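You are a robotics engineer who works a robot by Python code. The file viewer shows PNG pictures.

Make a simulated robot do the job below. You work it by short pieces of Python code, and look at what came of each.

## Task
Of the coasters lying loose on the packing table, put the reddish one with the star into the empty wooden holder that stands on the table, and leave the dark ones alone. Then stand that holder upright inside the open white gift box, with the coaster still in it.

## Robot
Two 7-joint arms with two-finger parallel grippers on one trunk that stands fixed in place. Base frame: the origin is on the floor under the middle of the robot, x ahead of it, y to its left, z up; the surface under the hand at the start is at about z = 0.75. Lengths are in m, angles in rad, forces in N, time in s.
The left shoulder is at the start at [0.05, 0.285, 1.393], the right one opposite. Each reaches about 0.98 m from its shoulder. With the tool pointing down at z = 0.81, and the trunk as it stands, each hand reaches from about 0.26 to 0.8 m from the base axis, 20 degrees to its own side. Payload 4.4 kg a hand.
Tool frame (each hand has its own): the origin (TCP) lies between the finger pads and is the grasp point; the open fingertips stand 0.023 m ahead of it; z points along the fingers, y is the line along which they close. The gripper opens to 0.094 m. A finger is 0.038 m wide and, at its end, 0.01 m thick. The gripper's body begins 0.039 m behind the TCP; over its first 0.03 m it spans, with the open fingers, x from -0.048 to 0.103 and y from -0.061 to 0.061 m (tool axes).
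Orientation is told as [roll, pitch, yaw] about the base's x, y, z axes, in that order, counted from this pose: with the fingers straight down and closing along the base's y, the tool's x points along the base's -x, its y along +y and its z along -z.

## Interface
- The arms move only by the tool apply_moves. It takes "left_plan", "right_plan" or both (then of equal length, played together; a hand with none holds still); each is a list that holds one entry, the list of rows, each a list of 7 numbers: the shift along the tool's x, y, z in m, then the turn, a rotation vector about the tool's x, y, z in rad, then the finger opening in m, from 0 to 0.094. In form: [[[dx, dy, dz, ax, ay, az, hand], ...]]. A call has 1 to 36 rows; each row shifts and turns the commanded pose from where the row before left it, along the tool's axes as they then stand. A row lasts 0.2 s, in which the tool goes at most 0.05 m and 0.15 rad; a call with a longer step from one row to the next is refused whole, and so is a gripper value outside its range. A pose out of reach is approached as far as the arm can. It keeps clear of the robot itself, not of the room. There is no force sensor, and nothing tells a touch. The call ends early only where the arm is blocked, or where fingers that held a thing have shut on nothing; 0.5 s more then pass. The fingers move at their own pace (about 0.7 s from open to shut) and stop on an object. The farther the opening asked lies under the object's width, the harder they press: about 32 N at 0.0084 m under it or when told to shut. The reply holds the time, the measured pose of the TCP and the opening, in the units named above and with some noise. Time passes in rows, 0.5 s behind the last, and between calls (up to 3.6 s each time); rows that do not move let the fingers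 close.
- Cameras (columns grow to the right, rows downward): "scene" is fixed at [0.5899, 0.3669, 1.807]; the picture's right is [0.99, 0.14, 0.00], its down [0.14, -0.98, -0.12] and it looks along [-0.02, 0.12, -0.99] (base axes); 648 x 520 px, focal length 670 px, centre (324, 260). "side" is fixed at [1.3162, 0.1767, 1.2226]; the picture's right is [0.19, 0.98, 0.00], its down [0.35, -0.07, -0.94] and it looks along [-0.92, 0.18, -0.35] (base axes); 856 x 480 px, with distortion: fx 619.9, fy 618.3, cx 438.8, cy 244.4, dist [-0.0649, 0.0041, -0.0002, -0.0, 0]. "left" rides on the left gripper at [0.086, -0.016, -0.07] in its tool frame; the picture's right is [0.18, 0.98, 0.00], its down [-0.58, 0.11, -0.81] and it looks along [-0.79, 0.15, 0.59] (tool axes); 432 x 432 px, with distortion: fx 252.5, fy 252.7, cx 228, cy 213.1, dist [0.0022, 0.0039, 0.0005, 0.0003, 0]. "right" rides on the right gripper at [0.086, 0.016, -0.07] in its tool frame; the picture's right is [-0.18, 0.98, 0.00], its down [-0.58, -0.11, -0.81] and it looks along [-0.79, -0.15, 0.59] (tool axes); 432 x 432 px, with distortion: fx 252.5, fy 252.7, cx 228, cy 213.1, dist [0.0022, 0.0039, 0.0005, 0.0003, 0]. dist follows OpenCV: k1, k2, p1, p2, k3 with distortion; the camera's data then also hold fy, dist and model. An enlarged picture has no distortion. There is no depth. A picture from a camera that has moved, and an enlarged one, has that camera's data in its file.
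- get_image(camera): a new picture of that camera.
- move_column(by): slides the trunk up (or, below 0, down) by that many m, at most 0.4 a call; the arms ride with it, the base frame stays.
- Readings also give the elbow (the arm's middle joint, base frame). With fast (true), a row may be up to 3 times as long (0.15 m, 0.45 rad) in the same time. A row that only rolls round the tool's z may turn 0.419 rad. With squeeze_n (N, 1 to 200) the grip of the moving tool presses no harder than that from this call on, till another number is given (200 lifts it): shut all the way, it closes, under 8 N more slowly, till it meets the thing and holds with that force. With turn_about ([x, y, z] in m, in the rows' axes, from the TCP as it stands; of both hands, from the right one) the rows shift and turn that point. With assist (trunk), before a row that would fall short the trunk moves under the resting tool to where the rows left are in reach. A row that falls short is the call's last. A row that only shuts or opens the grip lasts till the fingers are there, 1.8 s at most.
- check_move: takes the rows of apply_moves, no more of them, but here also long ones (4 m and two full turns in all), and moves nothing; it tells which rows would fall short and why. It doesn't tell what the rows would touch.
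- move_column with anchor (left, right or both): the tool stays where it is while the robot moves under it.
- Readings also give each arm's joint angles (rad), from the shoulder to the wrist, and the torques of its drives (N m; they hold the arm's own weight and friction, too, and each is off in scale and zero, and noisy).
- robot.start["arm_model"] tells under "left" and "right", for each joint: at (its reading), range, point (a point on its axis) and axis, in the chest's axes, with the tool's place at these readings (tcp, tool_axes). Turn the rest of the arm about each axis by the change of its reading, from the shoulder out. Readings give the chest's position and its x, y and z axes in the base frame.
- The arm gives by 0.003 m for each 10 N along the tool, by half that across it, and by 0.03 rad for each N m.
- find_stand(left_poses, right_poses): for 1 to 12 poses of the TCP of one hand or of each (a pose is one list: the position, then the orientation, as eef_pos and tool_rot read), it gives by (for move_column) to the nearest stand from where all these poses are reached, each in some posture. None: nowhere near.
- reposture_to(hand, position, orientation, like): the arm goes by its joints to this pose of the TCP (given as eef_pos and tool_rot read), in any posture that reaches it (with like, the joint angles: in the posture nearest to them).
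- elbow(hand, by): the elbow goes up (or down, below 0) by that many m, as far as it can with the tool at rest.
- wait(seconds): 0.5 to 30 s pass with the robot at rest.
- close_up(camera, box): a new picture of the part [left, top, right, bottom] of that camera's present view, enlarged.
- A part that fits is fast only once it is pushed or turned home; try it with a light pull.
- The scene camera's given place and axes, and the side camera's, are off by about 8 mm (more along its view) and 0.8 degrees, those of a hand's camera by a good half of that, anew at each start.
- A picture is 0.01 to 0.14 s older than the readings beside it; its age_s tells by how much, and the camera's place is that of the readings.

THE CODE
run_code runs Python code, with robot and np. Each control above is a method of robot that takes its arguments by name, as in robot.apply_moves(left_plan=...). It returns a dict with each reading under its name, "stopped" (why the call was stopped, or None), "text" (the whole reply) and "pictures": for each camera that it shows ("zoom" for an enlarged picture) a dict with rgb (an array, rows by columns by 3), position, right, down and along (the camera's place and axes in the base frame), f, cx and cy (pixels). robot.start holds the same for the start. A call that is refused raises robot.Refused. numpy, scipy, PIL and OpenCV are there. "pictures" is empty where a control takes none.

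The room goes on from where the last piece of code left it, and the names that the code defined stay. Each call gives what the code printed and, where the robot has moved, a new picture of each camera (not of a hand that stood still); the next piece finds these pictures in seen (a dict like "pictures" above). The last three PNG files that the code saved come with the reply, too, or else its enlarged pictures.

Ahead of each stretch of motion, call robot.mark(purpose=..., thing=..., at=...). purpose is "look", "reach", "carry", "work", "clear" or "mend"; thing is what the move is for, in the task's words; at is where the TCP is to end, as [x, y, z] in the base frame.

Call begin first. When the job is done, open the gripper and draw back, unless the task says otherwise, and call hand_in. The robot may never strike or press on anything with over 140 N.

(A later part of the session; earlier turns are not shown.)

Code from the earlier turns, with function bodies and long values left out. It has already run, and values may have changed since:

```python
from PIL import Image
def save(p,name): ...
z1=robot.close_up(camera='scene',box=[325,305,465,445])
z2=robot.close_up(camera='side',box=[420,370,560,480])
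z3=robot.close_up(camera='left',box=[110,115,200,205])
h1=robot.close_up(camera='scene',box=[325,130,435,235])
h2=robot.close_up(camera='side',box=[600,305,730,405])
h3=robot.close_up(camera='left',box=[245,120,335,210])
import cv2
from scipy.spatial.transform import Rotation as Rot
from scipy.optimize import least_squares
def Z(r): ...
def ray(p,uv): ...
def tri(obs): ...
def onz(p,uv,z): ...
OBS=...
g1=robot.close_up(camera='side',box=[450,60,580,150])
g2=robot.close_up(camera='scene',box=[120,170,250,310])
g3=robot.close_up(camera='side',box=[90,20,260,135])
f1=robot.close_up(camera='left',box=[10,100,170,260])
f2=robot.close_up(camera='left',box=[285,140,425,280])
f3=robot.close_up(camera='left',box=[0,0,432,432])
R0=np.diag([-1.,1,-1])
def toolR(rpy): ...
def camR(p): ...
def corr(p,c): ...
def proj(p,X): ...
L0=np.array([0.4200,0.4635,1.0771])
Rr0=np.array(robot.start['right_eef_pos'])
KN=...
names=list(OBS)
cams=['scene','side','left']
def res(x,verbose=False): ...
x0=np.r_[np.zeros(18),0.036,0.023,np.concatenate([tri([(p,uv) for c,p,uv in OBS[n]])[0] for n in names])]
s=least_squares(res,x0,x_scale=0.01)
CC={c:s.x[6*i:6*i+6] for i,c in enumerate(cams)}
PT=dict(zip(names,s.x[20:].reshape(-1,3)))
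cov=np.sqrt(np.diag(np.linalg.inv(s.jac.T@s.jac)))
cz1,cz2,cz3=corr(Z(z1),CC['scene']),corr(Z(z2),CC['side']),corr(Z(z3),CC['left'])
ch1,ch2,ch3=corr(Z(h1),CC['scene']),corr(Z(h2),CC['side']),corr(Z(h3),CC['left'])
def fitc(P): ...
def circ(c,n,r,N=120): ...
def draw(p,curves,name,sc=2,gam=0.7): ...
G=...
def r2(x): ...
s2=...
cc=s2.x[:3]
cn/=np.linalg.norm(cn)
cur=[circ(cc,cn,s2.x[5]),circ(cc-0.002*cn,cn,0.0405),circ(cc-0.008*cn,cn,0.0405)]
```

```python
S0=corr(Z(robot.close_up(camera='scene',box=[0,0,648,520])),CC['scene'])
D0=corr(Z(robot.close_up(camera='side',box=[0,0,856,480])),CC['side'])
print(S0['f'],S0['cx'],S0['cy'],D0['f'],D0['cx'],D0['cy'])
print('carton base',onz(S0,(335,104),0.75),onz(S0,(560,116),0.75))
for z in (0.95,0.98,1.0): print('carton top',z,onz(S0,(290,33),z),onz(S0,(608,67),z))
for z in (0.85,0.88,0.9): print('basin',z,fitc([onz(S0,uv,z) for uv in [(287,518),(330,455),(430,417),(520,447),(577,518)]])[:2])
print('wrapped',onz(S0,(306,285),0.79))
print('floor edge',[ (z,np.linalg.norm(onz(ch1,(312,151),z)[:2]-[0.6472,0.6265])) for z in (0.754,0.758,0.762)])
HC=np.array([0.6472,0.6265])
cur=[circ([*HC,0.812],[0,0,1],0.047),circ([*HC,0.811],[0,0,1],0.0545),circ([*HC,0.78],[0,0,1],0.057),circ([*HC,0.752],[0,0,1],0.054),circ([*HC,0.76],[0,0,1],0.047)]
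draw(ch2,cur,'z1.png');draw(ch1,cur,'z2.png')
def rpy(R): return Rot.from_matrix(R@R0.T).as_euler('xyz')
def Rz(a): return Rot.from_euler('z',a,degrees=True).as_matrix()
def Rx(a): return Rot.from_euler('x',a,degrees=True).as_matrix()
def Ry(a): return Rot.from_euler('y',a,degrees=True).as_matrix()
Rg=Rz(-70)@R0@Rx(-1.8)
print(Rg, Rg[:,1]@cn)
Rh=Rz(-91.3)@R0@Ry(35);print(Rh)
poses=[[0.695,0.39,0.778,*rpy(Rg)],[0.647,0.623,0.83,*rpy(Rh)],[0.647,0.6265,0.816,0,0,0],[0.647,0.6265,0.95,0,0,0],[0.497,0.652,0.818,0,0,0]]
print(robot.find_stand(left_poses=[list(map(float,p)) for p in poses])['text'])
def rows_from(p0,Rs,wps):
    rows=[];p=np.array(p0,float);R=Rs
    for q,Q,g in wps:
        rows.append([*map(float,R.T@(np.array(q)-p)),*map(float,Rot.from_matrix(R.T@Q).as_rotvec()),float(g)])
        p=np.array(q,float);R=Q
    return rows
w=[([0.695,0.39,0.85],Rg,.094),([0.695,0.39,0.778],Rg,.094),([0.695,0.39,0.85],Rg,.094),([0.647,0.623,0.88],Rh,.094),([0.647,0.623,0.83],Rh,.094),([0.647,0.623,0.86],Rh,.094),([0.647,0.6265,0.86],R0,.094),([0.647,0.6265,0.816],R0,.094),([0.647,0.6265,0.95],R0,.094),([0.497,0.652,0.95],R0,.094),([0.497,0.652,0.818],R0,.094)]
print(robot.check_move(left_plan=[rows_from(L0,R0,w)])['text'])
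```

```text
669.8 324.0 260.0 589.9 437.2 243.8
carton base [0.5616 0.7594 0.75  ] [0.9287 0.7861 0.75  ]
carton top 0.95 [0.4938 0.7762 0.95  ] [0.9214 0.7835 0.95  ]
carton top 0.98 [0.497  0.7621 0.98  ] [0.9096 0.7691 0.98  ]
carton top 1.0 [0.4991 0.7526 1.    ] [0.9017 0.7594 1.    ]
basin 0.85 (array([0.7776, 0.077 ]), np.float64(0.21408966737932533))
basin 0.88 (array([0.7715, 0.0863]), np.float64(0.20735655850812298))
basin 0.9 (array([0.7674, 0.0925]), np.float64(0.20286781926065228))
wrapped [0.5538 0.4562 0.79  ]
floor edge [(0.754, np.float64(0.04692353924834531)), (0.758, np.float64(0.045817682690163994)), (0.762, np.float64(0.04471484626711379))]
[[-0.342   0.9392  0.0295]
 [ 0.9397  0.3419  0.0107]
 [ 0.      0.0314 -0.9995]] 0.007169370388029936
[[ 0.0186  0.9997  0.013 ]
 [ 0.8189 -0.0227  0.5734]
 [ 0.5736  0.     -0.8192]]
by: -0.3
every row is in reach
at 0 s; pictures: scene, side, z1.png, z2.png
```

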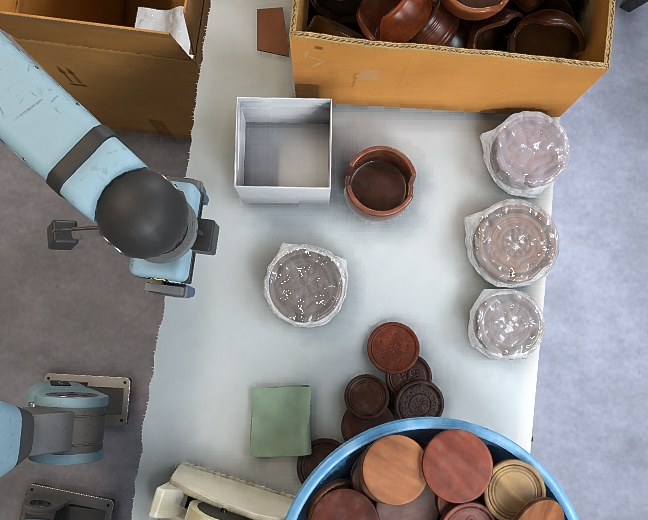

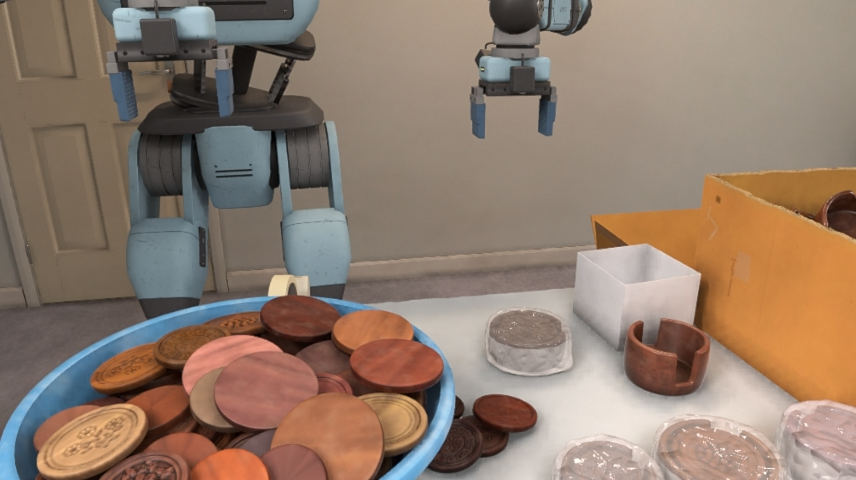

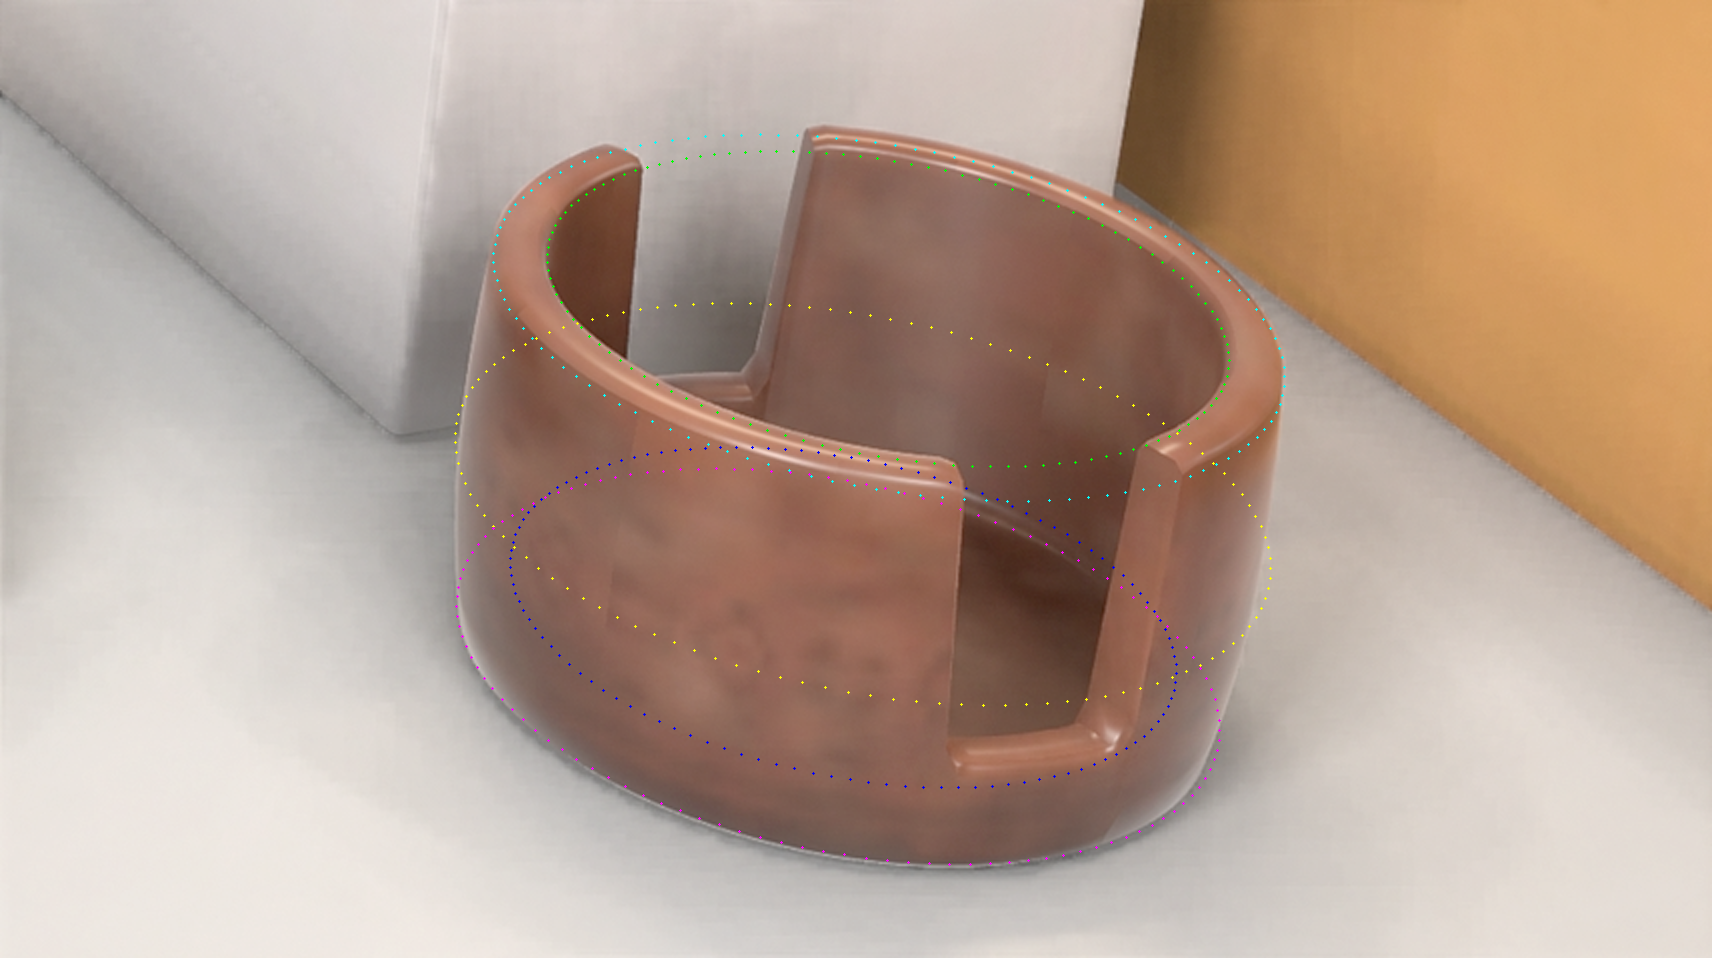

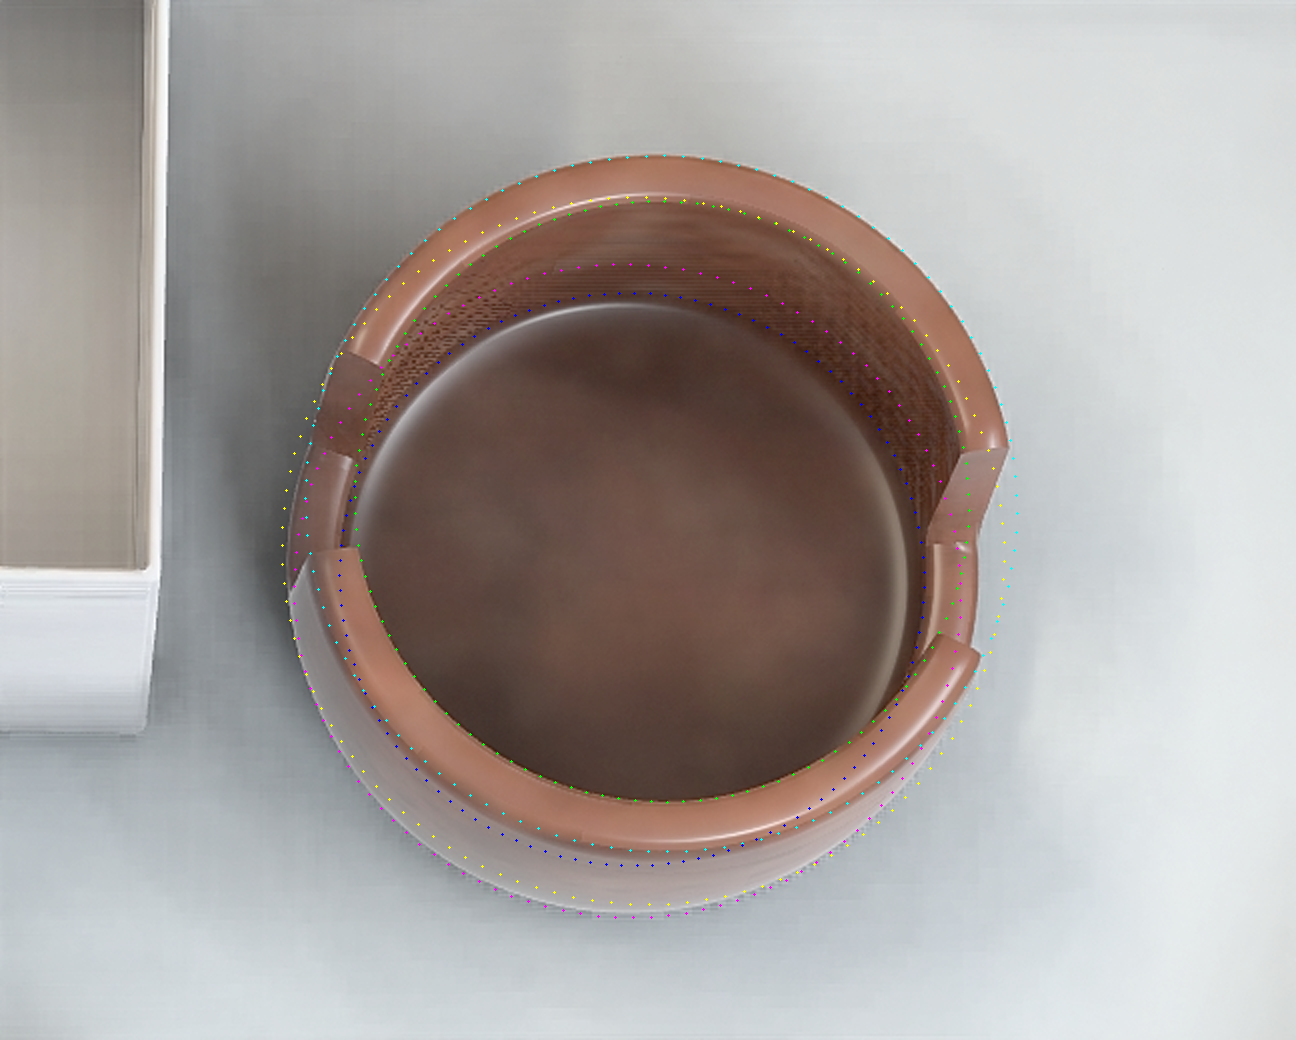

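```python
from scipy.special import comb
CMD={'p':np.array(robot.start['left_eef_pos']),'R':R0.copy(),'g':0.094}
def sm(x): x=np.clip(x,0,1);return x*x*(3-2*x)
def path(ctrl,R1,g1,n,rot_win=(0,1),g_win=(0,1),start=None):
    st=start or CMD
    P=np.array([st['p']]+[np.array(c,float) for c in ctrl]);k=len(P)-1
    t=np.linspace(0,1,800)
    B=sum(np.outer(comb(k,i)*t**i*(1-t)**(k-i),P[i]) for i in range(k+1))
    s=np.r_[0,np.cumsum(np.linalg.norm(np.diff(B,axis=0),axis=1))];s/=max(s[-1],1e-9)
    rv=Rot.from_matrix(st['R'].T@R1).as_rotvec();W=[]
    for i in range(1,n+1):
        u=i/n;e=0.75*sm(u)+0.25*u
        q=np.array([np.interp(e,s,B[:,j]) for j in range(3)])
        v=np.clip((u-rot_win[0])/(rot_win[1]-rot_win[0]),0,1);a=0.5*sm(v)+0.5*v
        g=st['g']+(g1-st['g'])*np.clip((u-g_win[0])/(g_win[1]-g_win[0]),0,1)
        W.append((q,st['R']@Rot.from_rotvec(a*rv).as_matrix(),float(np.clip(g,0,0.094))))
    return W
def stats(W):
    r=np.array(rows_from(CMD['p'],CMD['R'],W));return len(r),np.linalg.norm(r[:,:3],axis=1).max(),np.linalg.norm(r[:,3:6],axis=1).max()
def go(W,**kw):
    global last
    rows=rows_from(CMD['p'],CMD['R'],W);print('rows',stats(W))
    last=robot.apply_moves(left_plan=[rows],**kw)
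    CMD.update(p=np.array(W[-1][0]),R=W[-1][1],g=W[-1][2])
    print(last['text']);print('stopped',last['stopped'],'err',np.array(last['left_eef_pos'])-CMD['p'],Rot.from_matrix(toolR(last['left_tool_rot'])@CMD['R'].T).as_rotvec())
    return last
cmid=np.array([0.6992,0.3789,0.7603])
off=np.array([-0.0115,0,0.017])   # coaster centre in the tool frame
pg=cmid-Rg@off;print(pg)
ppre=pg+[0,0,0.045]
W=path([[0.58,0.42,1.02],ppre+[0,0,0.09],ppre],Rg,0.094,13,rot_win=(0,0.9))
print(stats(W),robot.check_move(left_plan=[rows_from(CMD['p'],CMD['R'],W)])['text'])
robot.mark(purpose='reach',thing='reddish coaster with the star',at=[float(v) for v in pg])
go(W)
a1=robot.close_up(camera='left',box=[60,0,380,260]);a2=robot.close_up(camera='side',box=[420,280,620,450])
cur=[circ(cc,cn,0.0342),circ(cmid,cn,0.0405)]
def fingers(p,R,g):
    out=[]
    for s in(1,-1):
        c=np.array([[-.018,s*g/2,-.02],[-.018,s*g/2,.023],[.018,s*g/2,.023],[.018,s*g/2,-.02]])
        out.append(np.concatenate([np.linspace(c[i],c[i+1],20) for i in range(3)]))
    return np.concatenate(out)@R.T+p
F=fingers(np.array(last['left_eef_pos']),toolR(last['left_tool_rot']),0.094)
draw(corr(Z(a1),CC['left']),cur+[F],'z1.png');draw(corr(Z(a2),CC['side']),cur+[F],'z2.png')
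```

```text
[0.6948 0.3895 0.7773]
(13, np.float64(0.04244242221980163), np.float64(0.13009322979255586)) every row is in reach
rows (13, np.float64(0.04244242221980163), np.float64(0.13009322979255586))
time_s: 3.1
left_eef_pos: [0.6974, 0.3901, 0.8224]
left_tool_rot: [0.032, -0.002, -1.221]
left_gripper_width: 0.094
left_joint angles: [0.745, 0.45, -0.862, 0.824, 0.845, -1.232, -0.997]
left_joint torques: [24.83, 8.87, 7.46, 5.13, 0.01, -0.2, -0.02]
left_elbow: [0.3193, 0.456, 1.1191]
right_eef_pos: [0.5893, 0.0216, 1.1463]
right_tool_rot: [0.0, 0.0, 0.0]
right_gripper_width: 0.0938
right_joint angles: [1.262, 0.202, -1.372, 1.504, -1.883, 1.681, -1.888]
right_joint torques: [28.56, -4.68, 11.15, 1.91, 0.14, -0.19, 0.21]
right_elbow: [0.4449, -0.3509, 1.2709]
left joints allow a turn about the tool's z of: [2.094, -4.538]
trunk travel left (down, up): [-0.472, 0.091]
chest position: [-0.0005, -0.0002, 1.3934]
chest axes: [[1.0, 0.0, -0.0001], [0.0, 1.0, 0.0], [0.0001, 0.0, 1.0]]
stopped None err [0.0026 0.0006 0.0001] [-0.0017 -0.0012  0.0007]
at 3 s; pictures: scene, left, side, z1.png, z2.png
```

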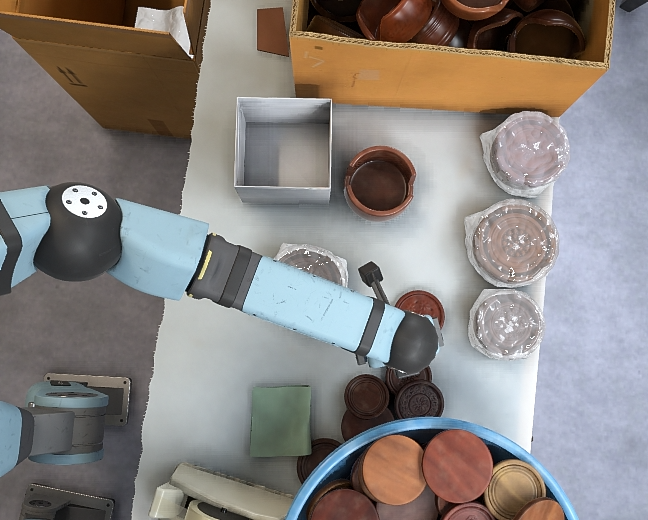

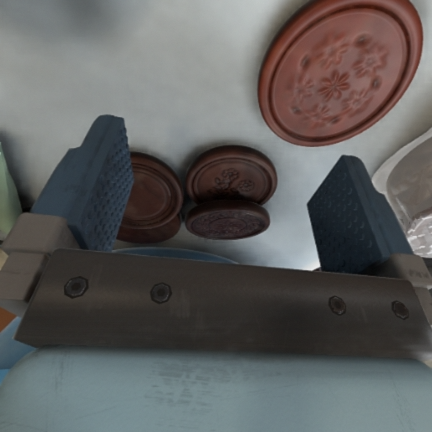

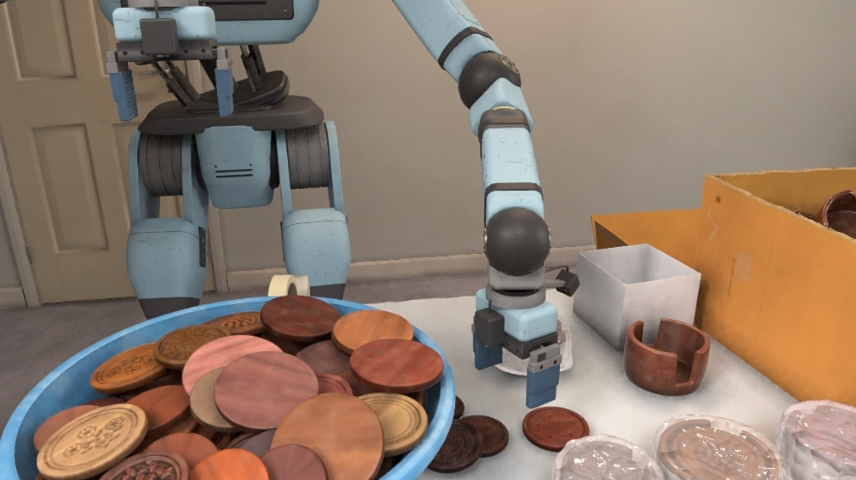

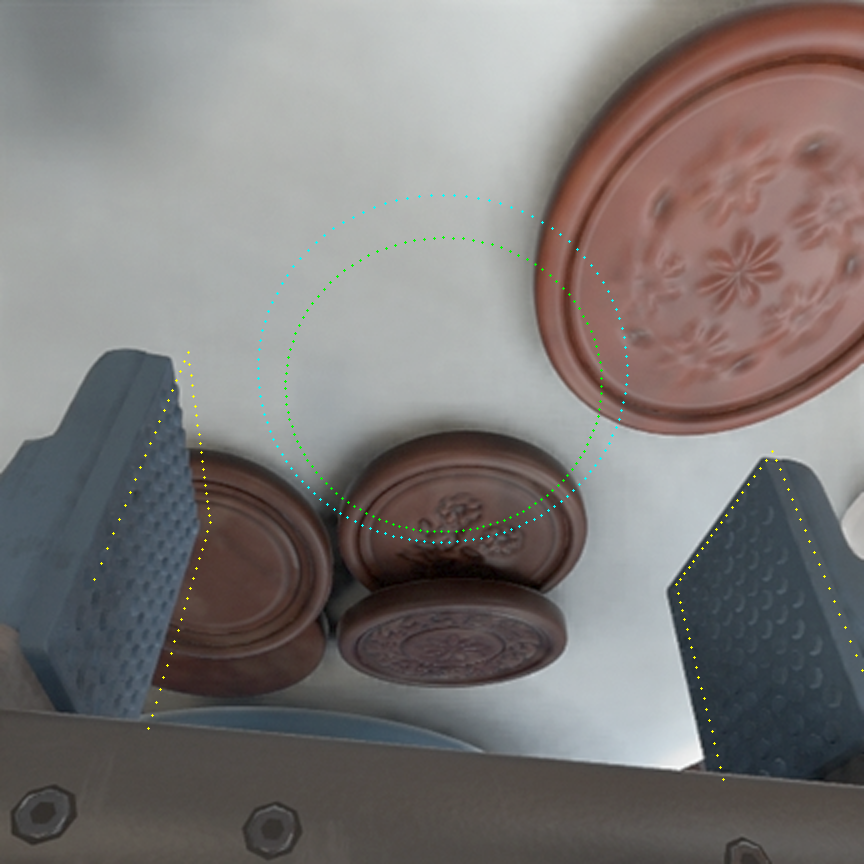

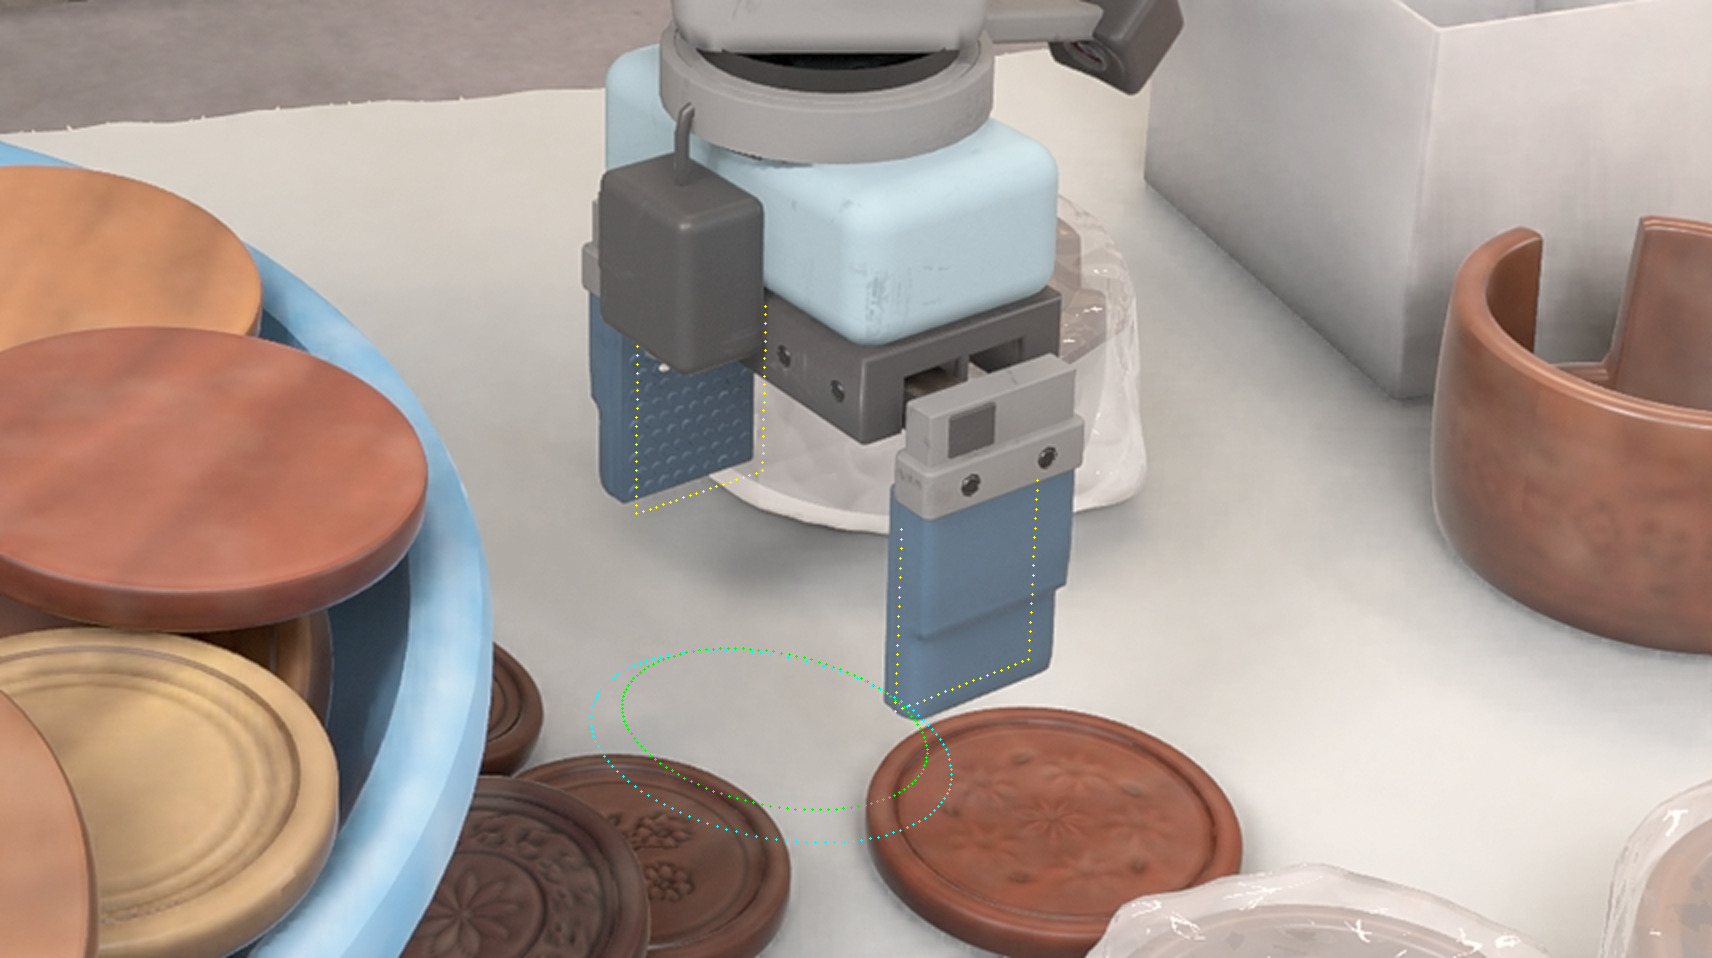

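```python
a1=robot.close_up(camera='left',box=[250,0,432,182]);a2=robot.close_up(camera='side',box=[490,385,630,470]);a3=robot.close_up(camera='scene',box=[370,260,510,380])
ca1,ca2,ca3=corr(Z(a1),CC['left']),corr(Z(a2),CC['side']),corr(Z(a3),CC['scene'])
camoff=R0.T@(robot.start['pictures']['left']['position']-L0);camRt=R0.T@camR(robot.start['pictures']['left'])
def tcp_from(p):
    R=camR(p)@camRt.T;return p['position']-R@camoff,R
print(tcp_from(Z(a1))[0],CMD['p'])
save(Z(a1),'z1.png');save(Z(a2),'z2.png');save(Z(a3),'z3.png')
```

```text
[0.696  0.3887 0.823 ] [0.6948 0.3895 0.8223]
at 3 s; pictures: z1.png, z2.png, z3.png
```

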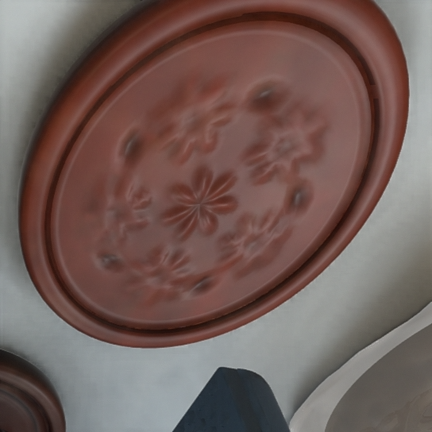

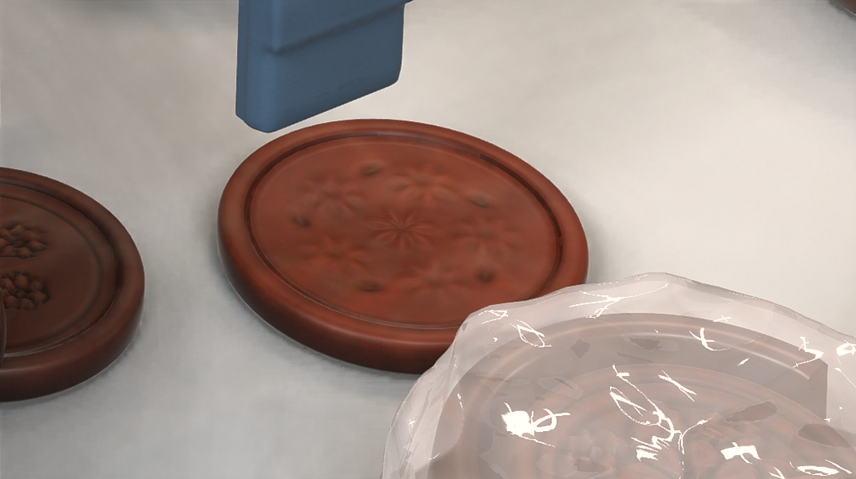

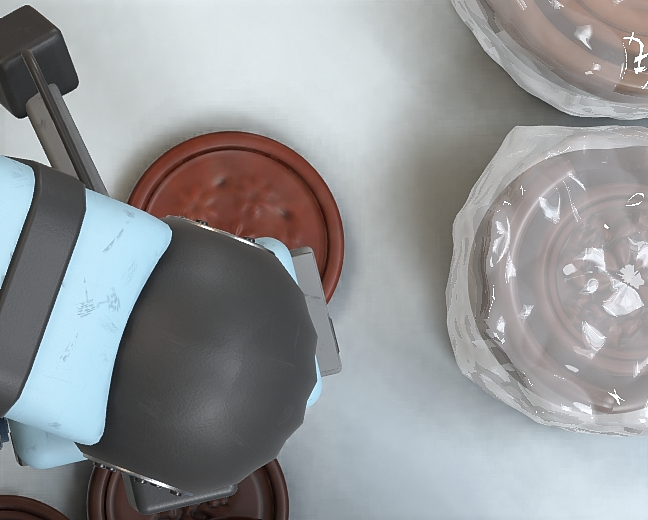

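```python
def avgpose(n=8):
    ps=[];Rs=[]
    for i in range(n):
        p,R=tcp_from(robot.get_image(camera='left')['pictures']['left']);ps.append(p);Rs.append(R)
    print('std',np.std(ps,0))
    return np.mean(ps,0),Rot.from_matrix(Rs).mean().as_matrix()
pa,Ra=avgpose();print(pa,CMD['p'],Rot.from_matrix(Ra@CMD['R'].T).as_rotvec(),camoff)
def handcam(z,p,R):
    q=dict(z);q['position']=p+R@camoff;q['right'],q['down'],q['along']=(R@camRt).T
    return corr(q,CC['left'])
ca1=handcam(Z(a1),pa,Ra)
print(tri([(ca1,(198,202)),(ca2,(401,229))]))
print(fitc([onz(ca3,uv,0.756) for uv in [(128,201),(160,157),(232,131),(300,155),(344,242),(329,301)]]))
print(onz(ca1,(198,202),0.758),onz(ca2,(401,229),0.758))
print('wrap edge',onz(ca3,(447,300),0.77))
d=np.abs(robot.get_image(camera='scene')['pictures']['scene']['rgb'].astype(int)-robot.start['pictures']['scene']['rgb'].astype(int)).max(2)
Image.fromarray(np.clip(d*4,0,255).astype(np.uint8)).save('z3.png')
for yaw,tilt in[(-70,0),(-80,0),(-70,5)]:
    Rg2=Rz(yaw)@R0@Ry(tilt);p2=np.array([0.733,0.434,0.755])-Rg2@np.array([-0.0115,0,0.019])
    print(yaw,tilt,p2,robot.check_move(left_plan=[rows_from(CMD['p'],CMD['R'],[(p2+[0,0,.03],Rg2,.094),(p2,Rg2,.094),(p2+[0.005,0,-0.005],Rg2,.094),(p2+[0.015,0,-0.015],Rg2,.094),(p2+[0.03,0,-0.03],Rg2,.094)])])['text'])
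```

```text
std [0. 0. 0.]
[0.696  0.3887 0.823 ] [0.6948 0.3895 0.8223] [ 0.0006 -0.0024  0.0013] [ 0.0858 -0.0165 -0.0701]
(array([0.7348, 0.4321, 0.7577]), [np.float64(8.04446307482148e-05), np.float64(8.044463074787265e-05)])
(array([0.7339, 0.433 ]), np.float64(0.04028945314339265), array([ 0.0001, -0.0001,  0.    ,  0.    , -0.    , -0.    ]))
[0.7346 0.4321 0.758 ] [0.7352 0.432  0.758 ]
wrap edge [0.8097 0.4215 0.77  ]
-70 0 [0.7291 0.4448 0.774 ] left hand would fall short: row 2, 3, 4, 5 (row 2: joint 4 at its end (1 is at the shoulder); short by 0.025 m and 0.0 rad; the last pose is in reach with the trunk moved by -0.15 m; with assist the robot looks for a place from which the rows are in reach)
-80 0 [0.731  0.4453 0.774 ] left hand would fall short: row 2, 3, 4, 5 (row 2: joint 4 at its end (1 is at the shoulder); short by 0.028 m and 0.0 rad; the last pose is in reach with the trunk moved by -0.15 m; with assist the robot looks for a place from which the rows are in reach)
-70 5 [0.7296 0.4432 0.7749] left hand would fall short: row 2, 3, 4, 5 (row 2: joint 4 at its end (1 is at the shoulder); short by 0.027 m and 0.0 rad; the last pose is in reach with the trunk moved by -0.15 m; with assist the robot looks for a place from which the rows are in reach)
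at 3 s; pictures: scene, side, z3.png
```

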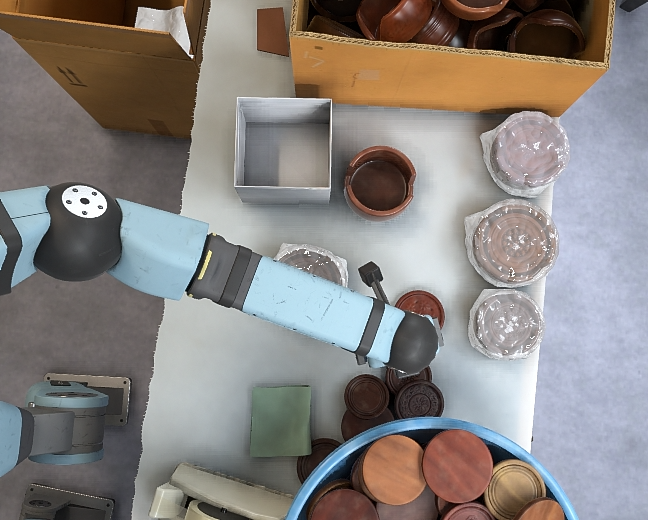

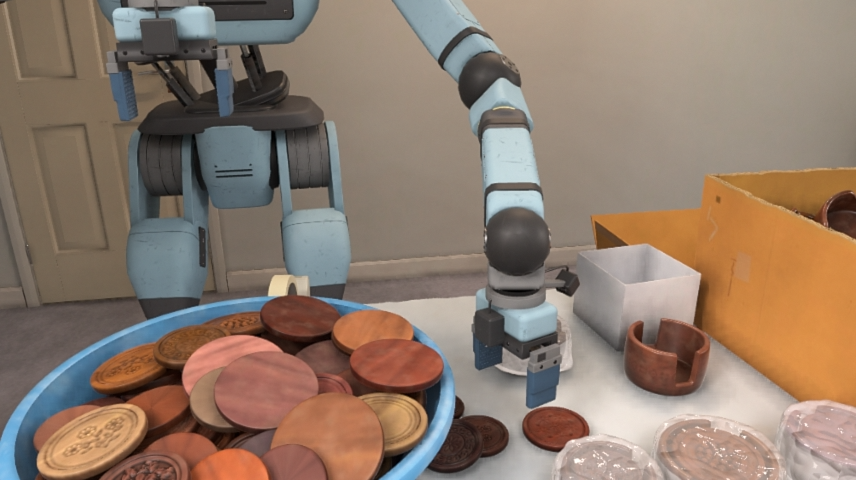

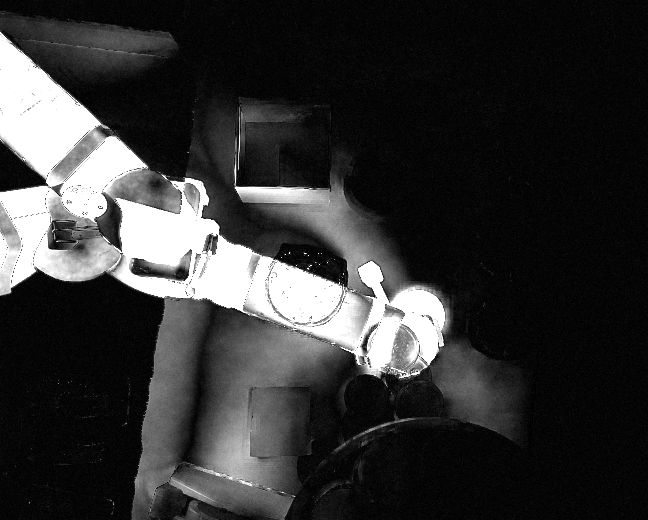

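```python
def und(uv):
    p=robot.start['pictures']['side'];K=np.array([[p['f'],0,p['cx']],[0,p['fy'],p['cy']],[0,0,1]])
    n=cv2.undistortPoints(np.array([[uv]],float),K,p['dist'])[0,0];return (D0['cx']+D0['f']*n[0],D0['cy']+D0['f']*n[1])
tops=[tri([(S0,a),(D0,und(b))])[0] for a,b in[((393,469),(372,328)),((457,466),(396,361))]];print(tops)
assert max(t[2] for t in tops)<0.97
cmid=np.array([0.7344,0.4325,0.7545])
Rg=Rz(-75)@R0
off=np.array([-0.0115,0,0.0198])
pg=cmid-Rg@off;print(pg)
robot.mark(purpose='reach',thing='reddish coaster with the star',at=[float(v) for v in pg])
r=robot.move_column(by=-0.10,anchor='left');print(r['text'])
ppre=pg+[0,0,0.02]
W=path([ppre+[0,0,0.028],ppre],Rg,0.094,5)
ck=robot.check_move(left_plan=[rows_from(CMD['p'],CMD['R'],W+[(pg,Rg,.094)])])['text'];print(ck)
a2=robot.close_up(camera='side',box=[490,385,630,470])
cur=[circ(cmid+[0,0,.004],[0,0,1],0.0342),circ(cmid,[0,0,1],0.0405)]
if 'every row' in ck and r['stopped'] is None:
    go(W)
    a1=robot.close_up(camera='left',box=[70,0,370,260]);a2=robot.close_up(camera='side',box=[480,360,640,470])
    pa,Ra=tcp_from(Z(a1));print(pa,CMD['p'])
    F=fingers(pa,Ra,0.094)
    draw(corr(Z(a1),CC['left']),cur+[F],'z1.png');draw(corr(Z(a2),CC['side']),cur+[F],'z2.png')
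```

```text
[array([0.7013, 0.2199, 0.8971]), array([0.7836, 0.2356, 0.9015])]
[0.7314 0.4436 0.7743]
time_s: 5.2
left_eef_pos: [0.6976, 0.3906, 0.8228]
left_tool_rot: [0.035, 0.0, -1.22]
left_gripper_width: 0.094
left_joint angles: [0.771, 0.572, -0.843, 1.105, 0.88, -1.429, -0.89]
left_joint torques: [24.83, 8.82, 9.83, 5.08, 0.0, -0.23, -0.08]
left_elbow: [0.3124, 0.5013, 1.0435]
right_eef_pos: [0.5885, 0.021, 1.0455]
right_tool_rot: [0.0, 0.0, 0.0]
right_gripper_width: 0.0938
right_joint angles: [1.264, 0.202, -1.372, 1.504, -1.881, 1.681, -1.888]
right_joint torques: [29.25, -4.79, 10.57, 1.86, 0.18, -0.3, 0.13]
right_elbow: [0.4447, -0.3501, 1.1731]
trunk travel left (down, up): [-0.372, 0.191]
chest position: [0.0, 0.0004, 1.2936]
chest axes: [[1.0, 0.0, -0.0002], [0.0, 1.0, 0.0], [0.0002, 0.0, 1.0]]
every row is in reach
rows (5, np.float64(0.02120498654008558), np.float64(0.02300093979294759))
time_s: 6.5
left_eef_pos: [0.7334, 0.4434, 0.7951]
left_tool_rot: [0.003, -0.002, -1.308]
left_gripper_width: 0.094
left_joint angles: [0.867, 0.49, -0.845, 0.752, 0.916, -1.34, -1.199]
left_joint torques: [26.98, 9.16, 7.4, 5.06, 0.05, -0.17, 0.03]
left_elbow: [0.3489, 0.4707, 1.0595]
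right_eef_pos: [0.5884, 0.0211, 1.0454]
right_tool_rot: [0.0, 0.0, 0.0]
right_gripper_width: 0.0938
right_joint angles: [1.264, 0.202, -1.372, 1.503, -1.883, 1.679, -1.888]
right_joint torques: [27.41, -3.95, 12.1, 1.49, 0.04, -0.28, 0.06]
right_elbow: [0.4447, -0.3501, 1.1731]
left joints allow a turn about the tool's z of: [1.745, -4.538]
trunk travel left (down, up): [-0.372, 0.191]
chest position: [-0.0002, 0.0005, 1.2941]
chest axes: [[1.0, 0.0, 0.0], [0.0, 1.0, -0.0001], [0.0, 0.0001, 1.0]]
stopped None err [ 0.002  -0.0002  0.0008] [-0.0012 -0.0034  0.001 ]
[0.7326 0.442  0.7948] [0.7314 0.4436 0.7943]
at 6 s; pictures: scene, right, left, side, z1.png, z2.png
```

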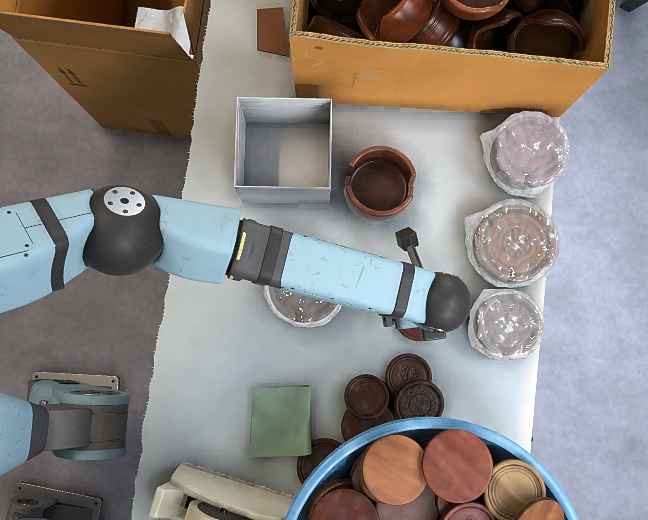

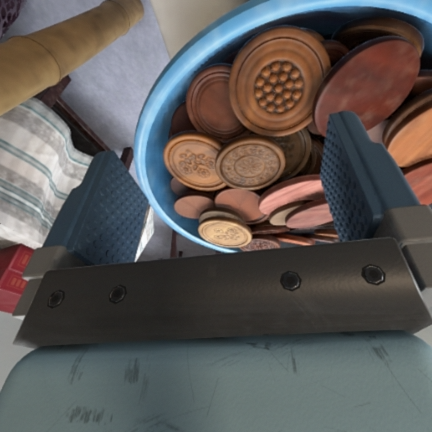

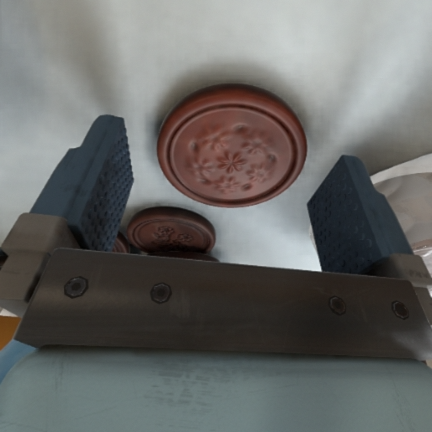

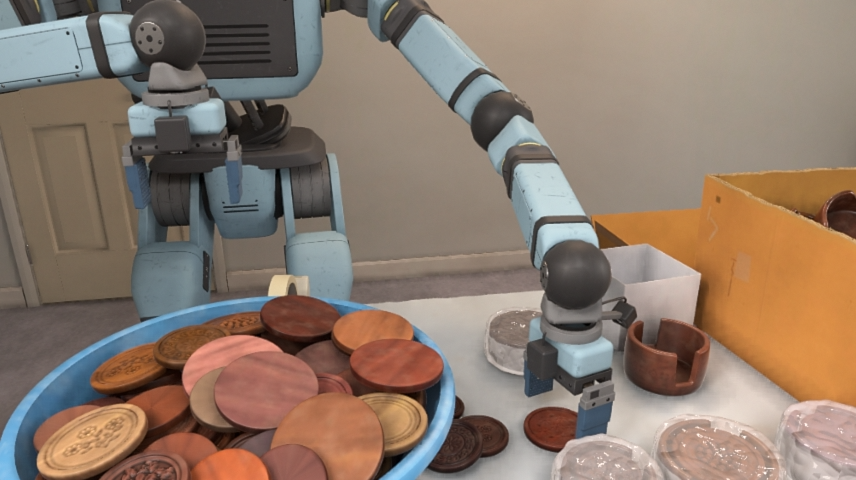

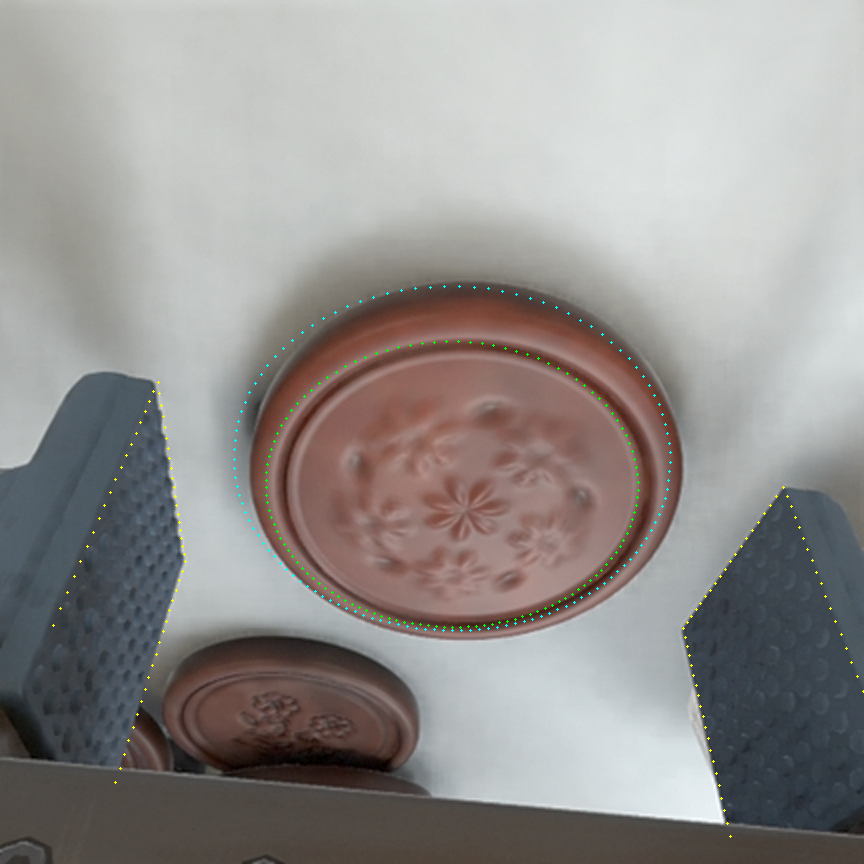

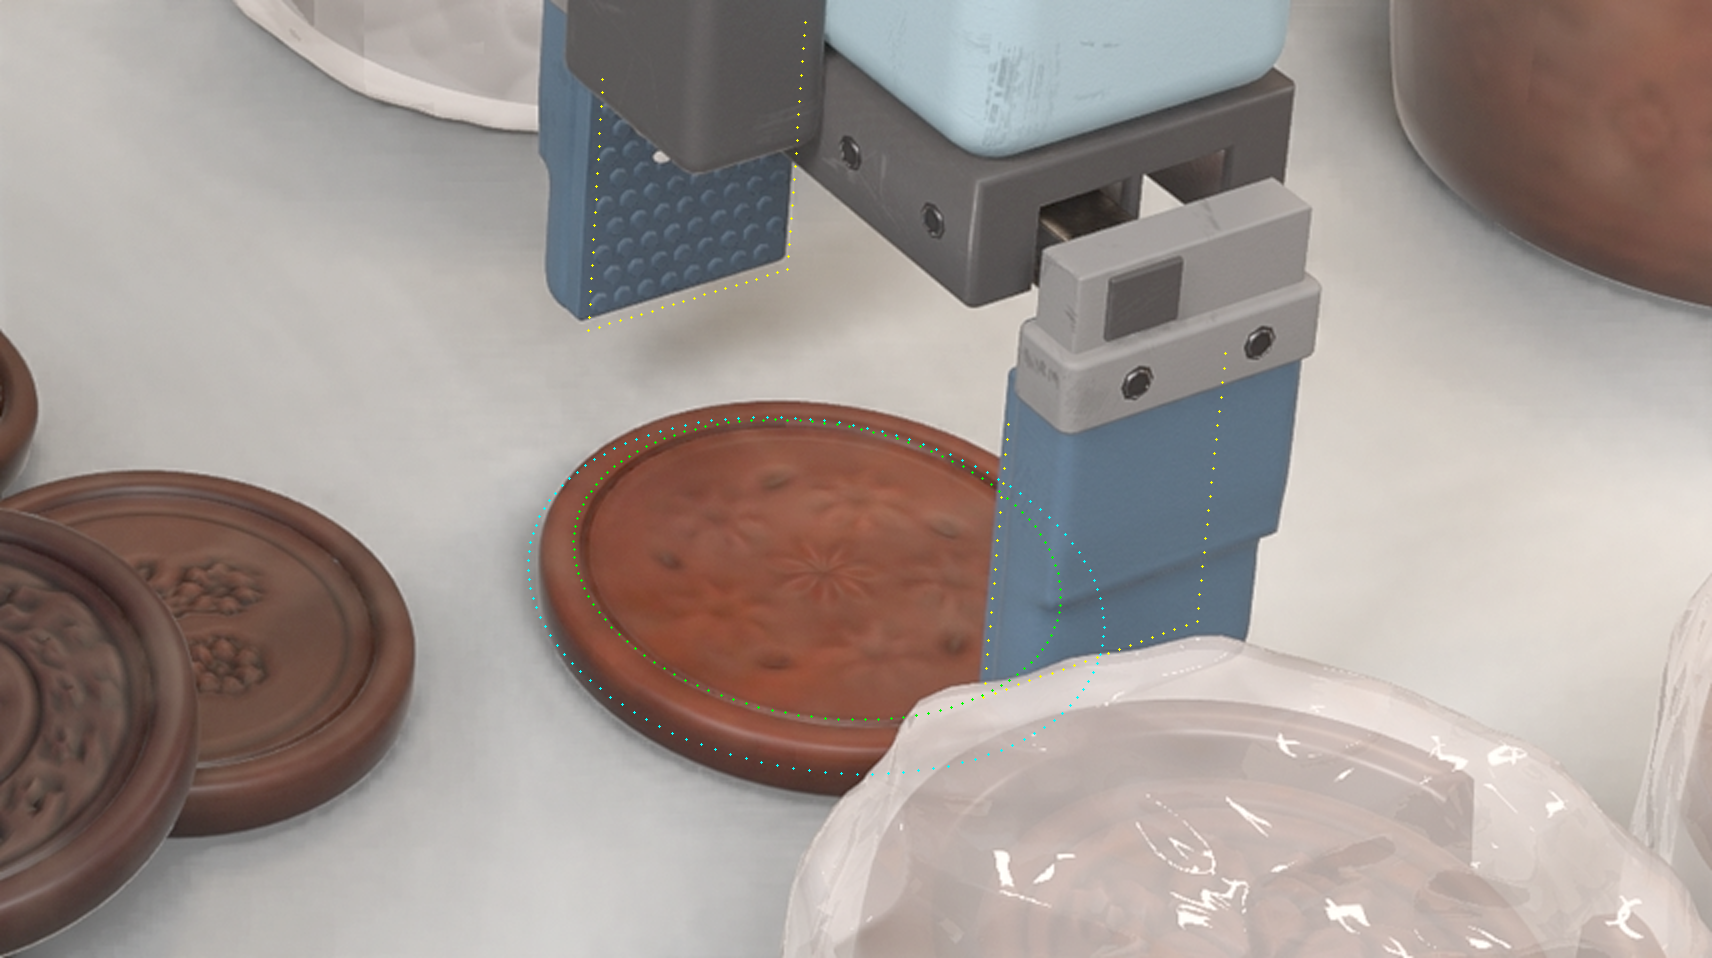

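```python
def toolcam(z): return handcam(z,np.zeros(3),np.eye(3))
def fitring(G,x0,rad,n=None):
    def r2(x):
        nn=n if n is not None else [x[3],x[4],1]
        C=circ(x[:3],nn,rad,1500);r=[]
        for p,uvs in G:
            U=proj(p,C).astype(np.float32)
            r+=[cv2.pointPolygonTest(U,(float(u),float(v)),True) for u,v in uvs]
        return np.array(r)
    s=least_squares(r2,x0,jac=lambda x:np.array([(r2(x+e*1e-4)-r2(x-e*1e-4))/2e-4 for e in np.eye(len(x0))]).T)
    return s.x,s.fun
tc=toolcam(Z(a1))
uv=np.array([(287,487),(648,487),(468,346),(468,624)])/2-.5
print(fitring([(tc,uv)],[-0.01,0,0.036],0.0342,[0,0,1]))
for z in(0.036,0.037,0.038): print(onz(tc,(467/2-.5,511/2-.5),z))
cs=corr(Z(a2),CC['side'])
print('star side',onz(cs,(822/2-.5,573/2-.5),0.758))
pe=np.array(last['left_eef_pos'])
print('finger corner expected',pe+Rg@[-.018,-.047,.023],'seen',onz(cs,(582/2-.5,320/2-.5),pe[2]-.023))
```

```text
(array([-0.0115,  0.0026,  0.0394]), array([ 0.0651,  0.0652, -0.0697, -0.1067]))
[-0.0083  0.0019  0.036 ]
[-0.0091  0.0021  0.037 ]
[-0.01    0.0023  0.038 ]
star side [0.7362 0.4329 0.758 ]
finger corner expected [0.6927 0.4138 0.7721] seen [0.6898 0.4122 0.7721]
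at 6 s; pictures: none, as the robot has not moved
```

```python
pg=CMD['p']+Rg@np.array([0.0003,0.0025,0.022])
robot.mark(purpose='reach',thing='reddish coaster with the star',at=[float(v) for v in pg])
W=path([pg+[0,0,0.014],pg],Rg,0.094,4)+[(pg,Rg,0.094),(pg,Rg,0.070)]
go(W,squeeze_n=18)
a1=robot.close_up(camera='left',box=[70,30,370,290]);a2=robot.close_up(camera='side',box=[480,360,640,470])
draw(Z(a1),[],'z1.png');draw(Z(a2),[],'z2.png',sc=1)
```

```text
rows (6, np.float64(0.007116857369880578), np.float64(1.436734315421577e-17))
time_s: 8.8
left_eef_pos: [0.7366, 0.4456, 0.7724]
left_tool_rot: [0.001, 0.0, -1.306]
left_gripper_width: 0.0802
left_joint angles: [0.878, 0.447, -0.846, 0.646, 0.911, -1.29, -1.243]
left_joint torques: [27.69, 8.45, 6.87, 4.34, -0.1, -0.23, -0.04]
left_elbow: [0.3554, 0.4539, 1.0587]
right_eef_pos: [0.5884, 0.0209, 1.0453]
right_tool_rot: [0.0, 0.0, 0.0]
right_gripper_width: 0.0938
right_joint angles: [1.262, 0.202, -1.372, 1.503, -1.883, 1.679, -1.888]
right_joint torques: [27.92, -4.19, 10.83, 2.46, 0.13, -0.21, 0.23]
right_elbow: [0.4447, -0.3501, 1.1731]
left joints allow a turn about the tool's z of: [1.745, -4.363]
trunk travel left (down, up): [-0.372, 0.191]
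chest position: [-0.0002, 0.0004, 1.2941]
chest axes: [[1.0, 0.0, 0.0], [0.0, 1.0, 0.0], [0.0, 0.0, 1.0]]
stopped None err [0.0028 0.0011 0.0001] [ 0.0003 -0.001   0.003 ]
at 9 s; pictures: scene, left, side, z1.png, z2.png
```

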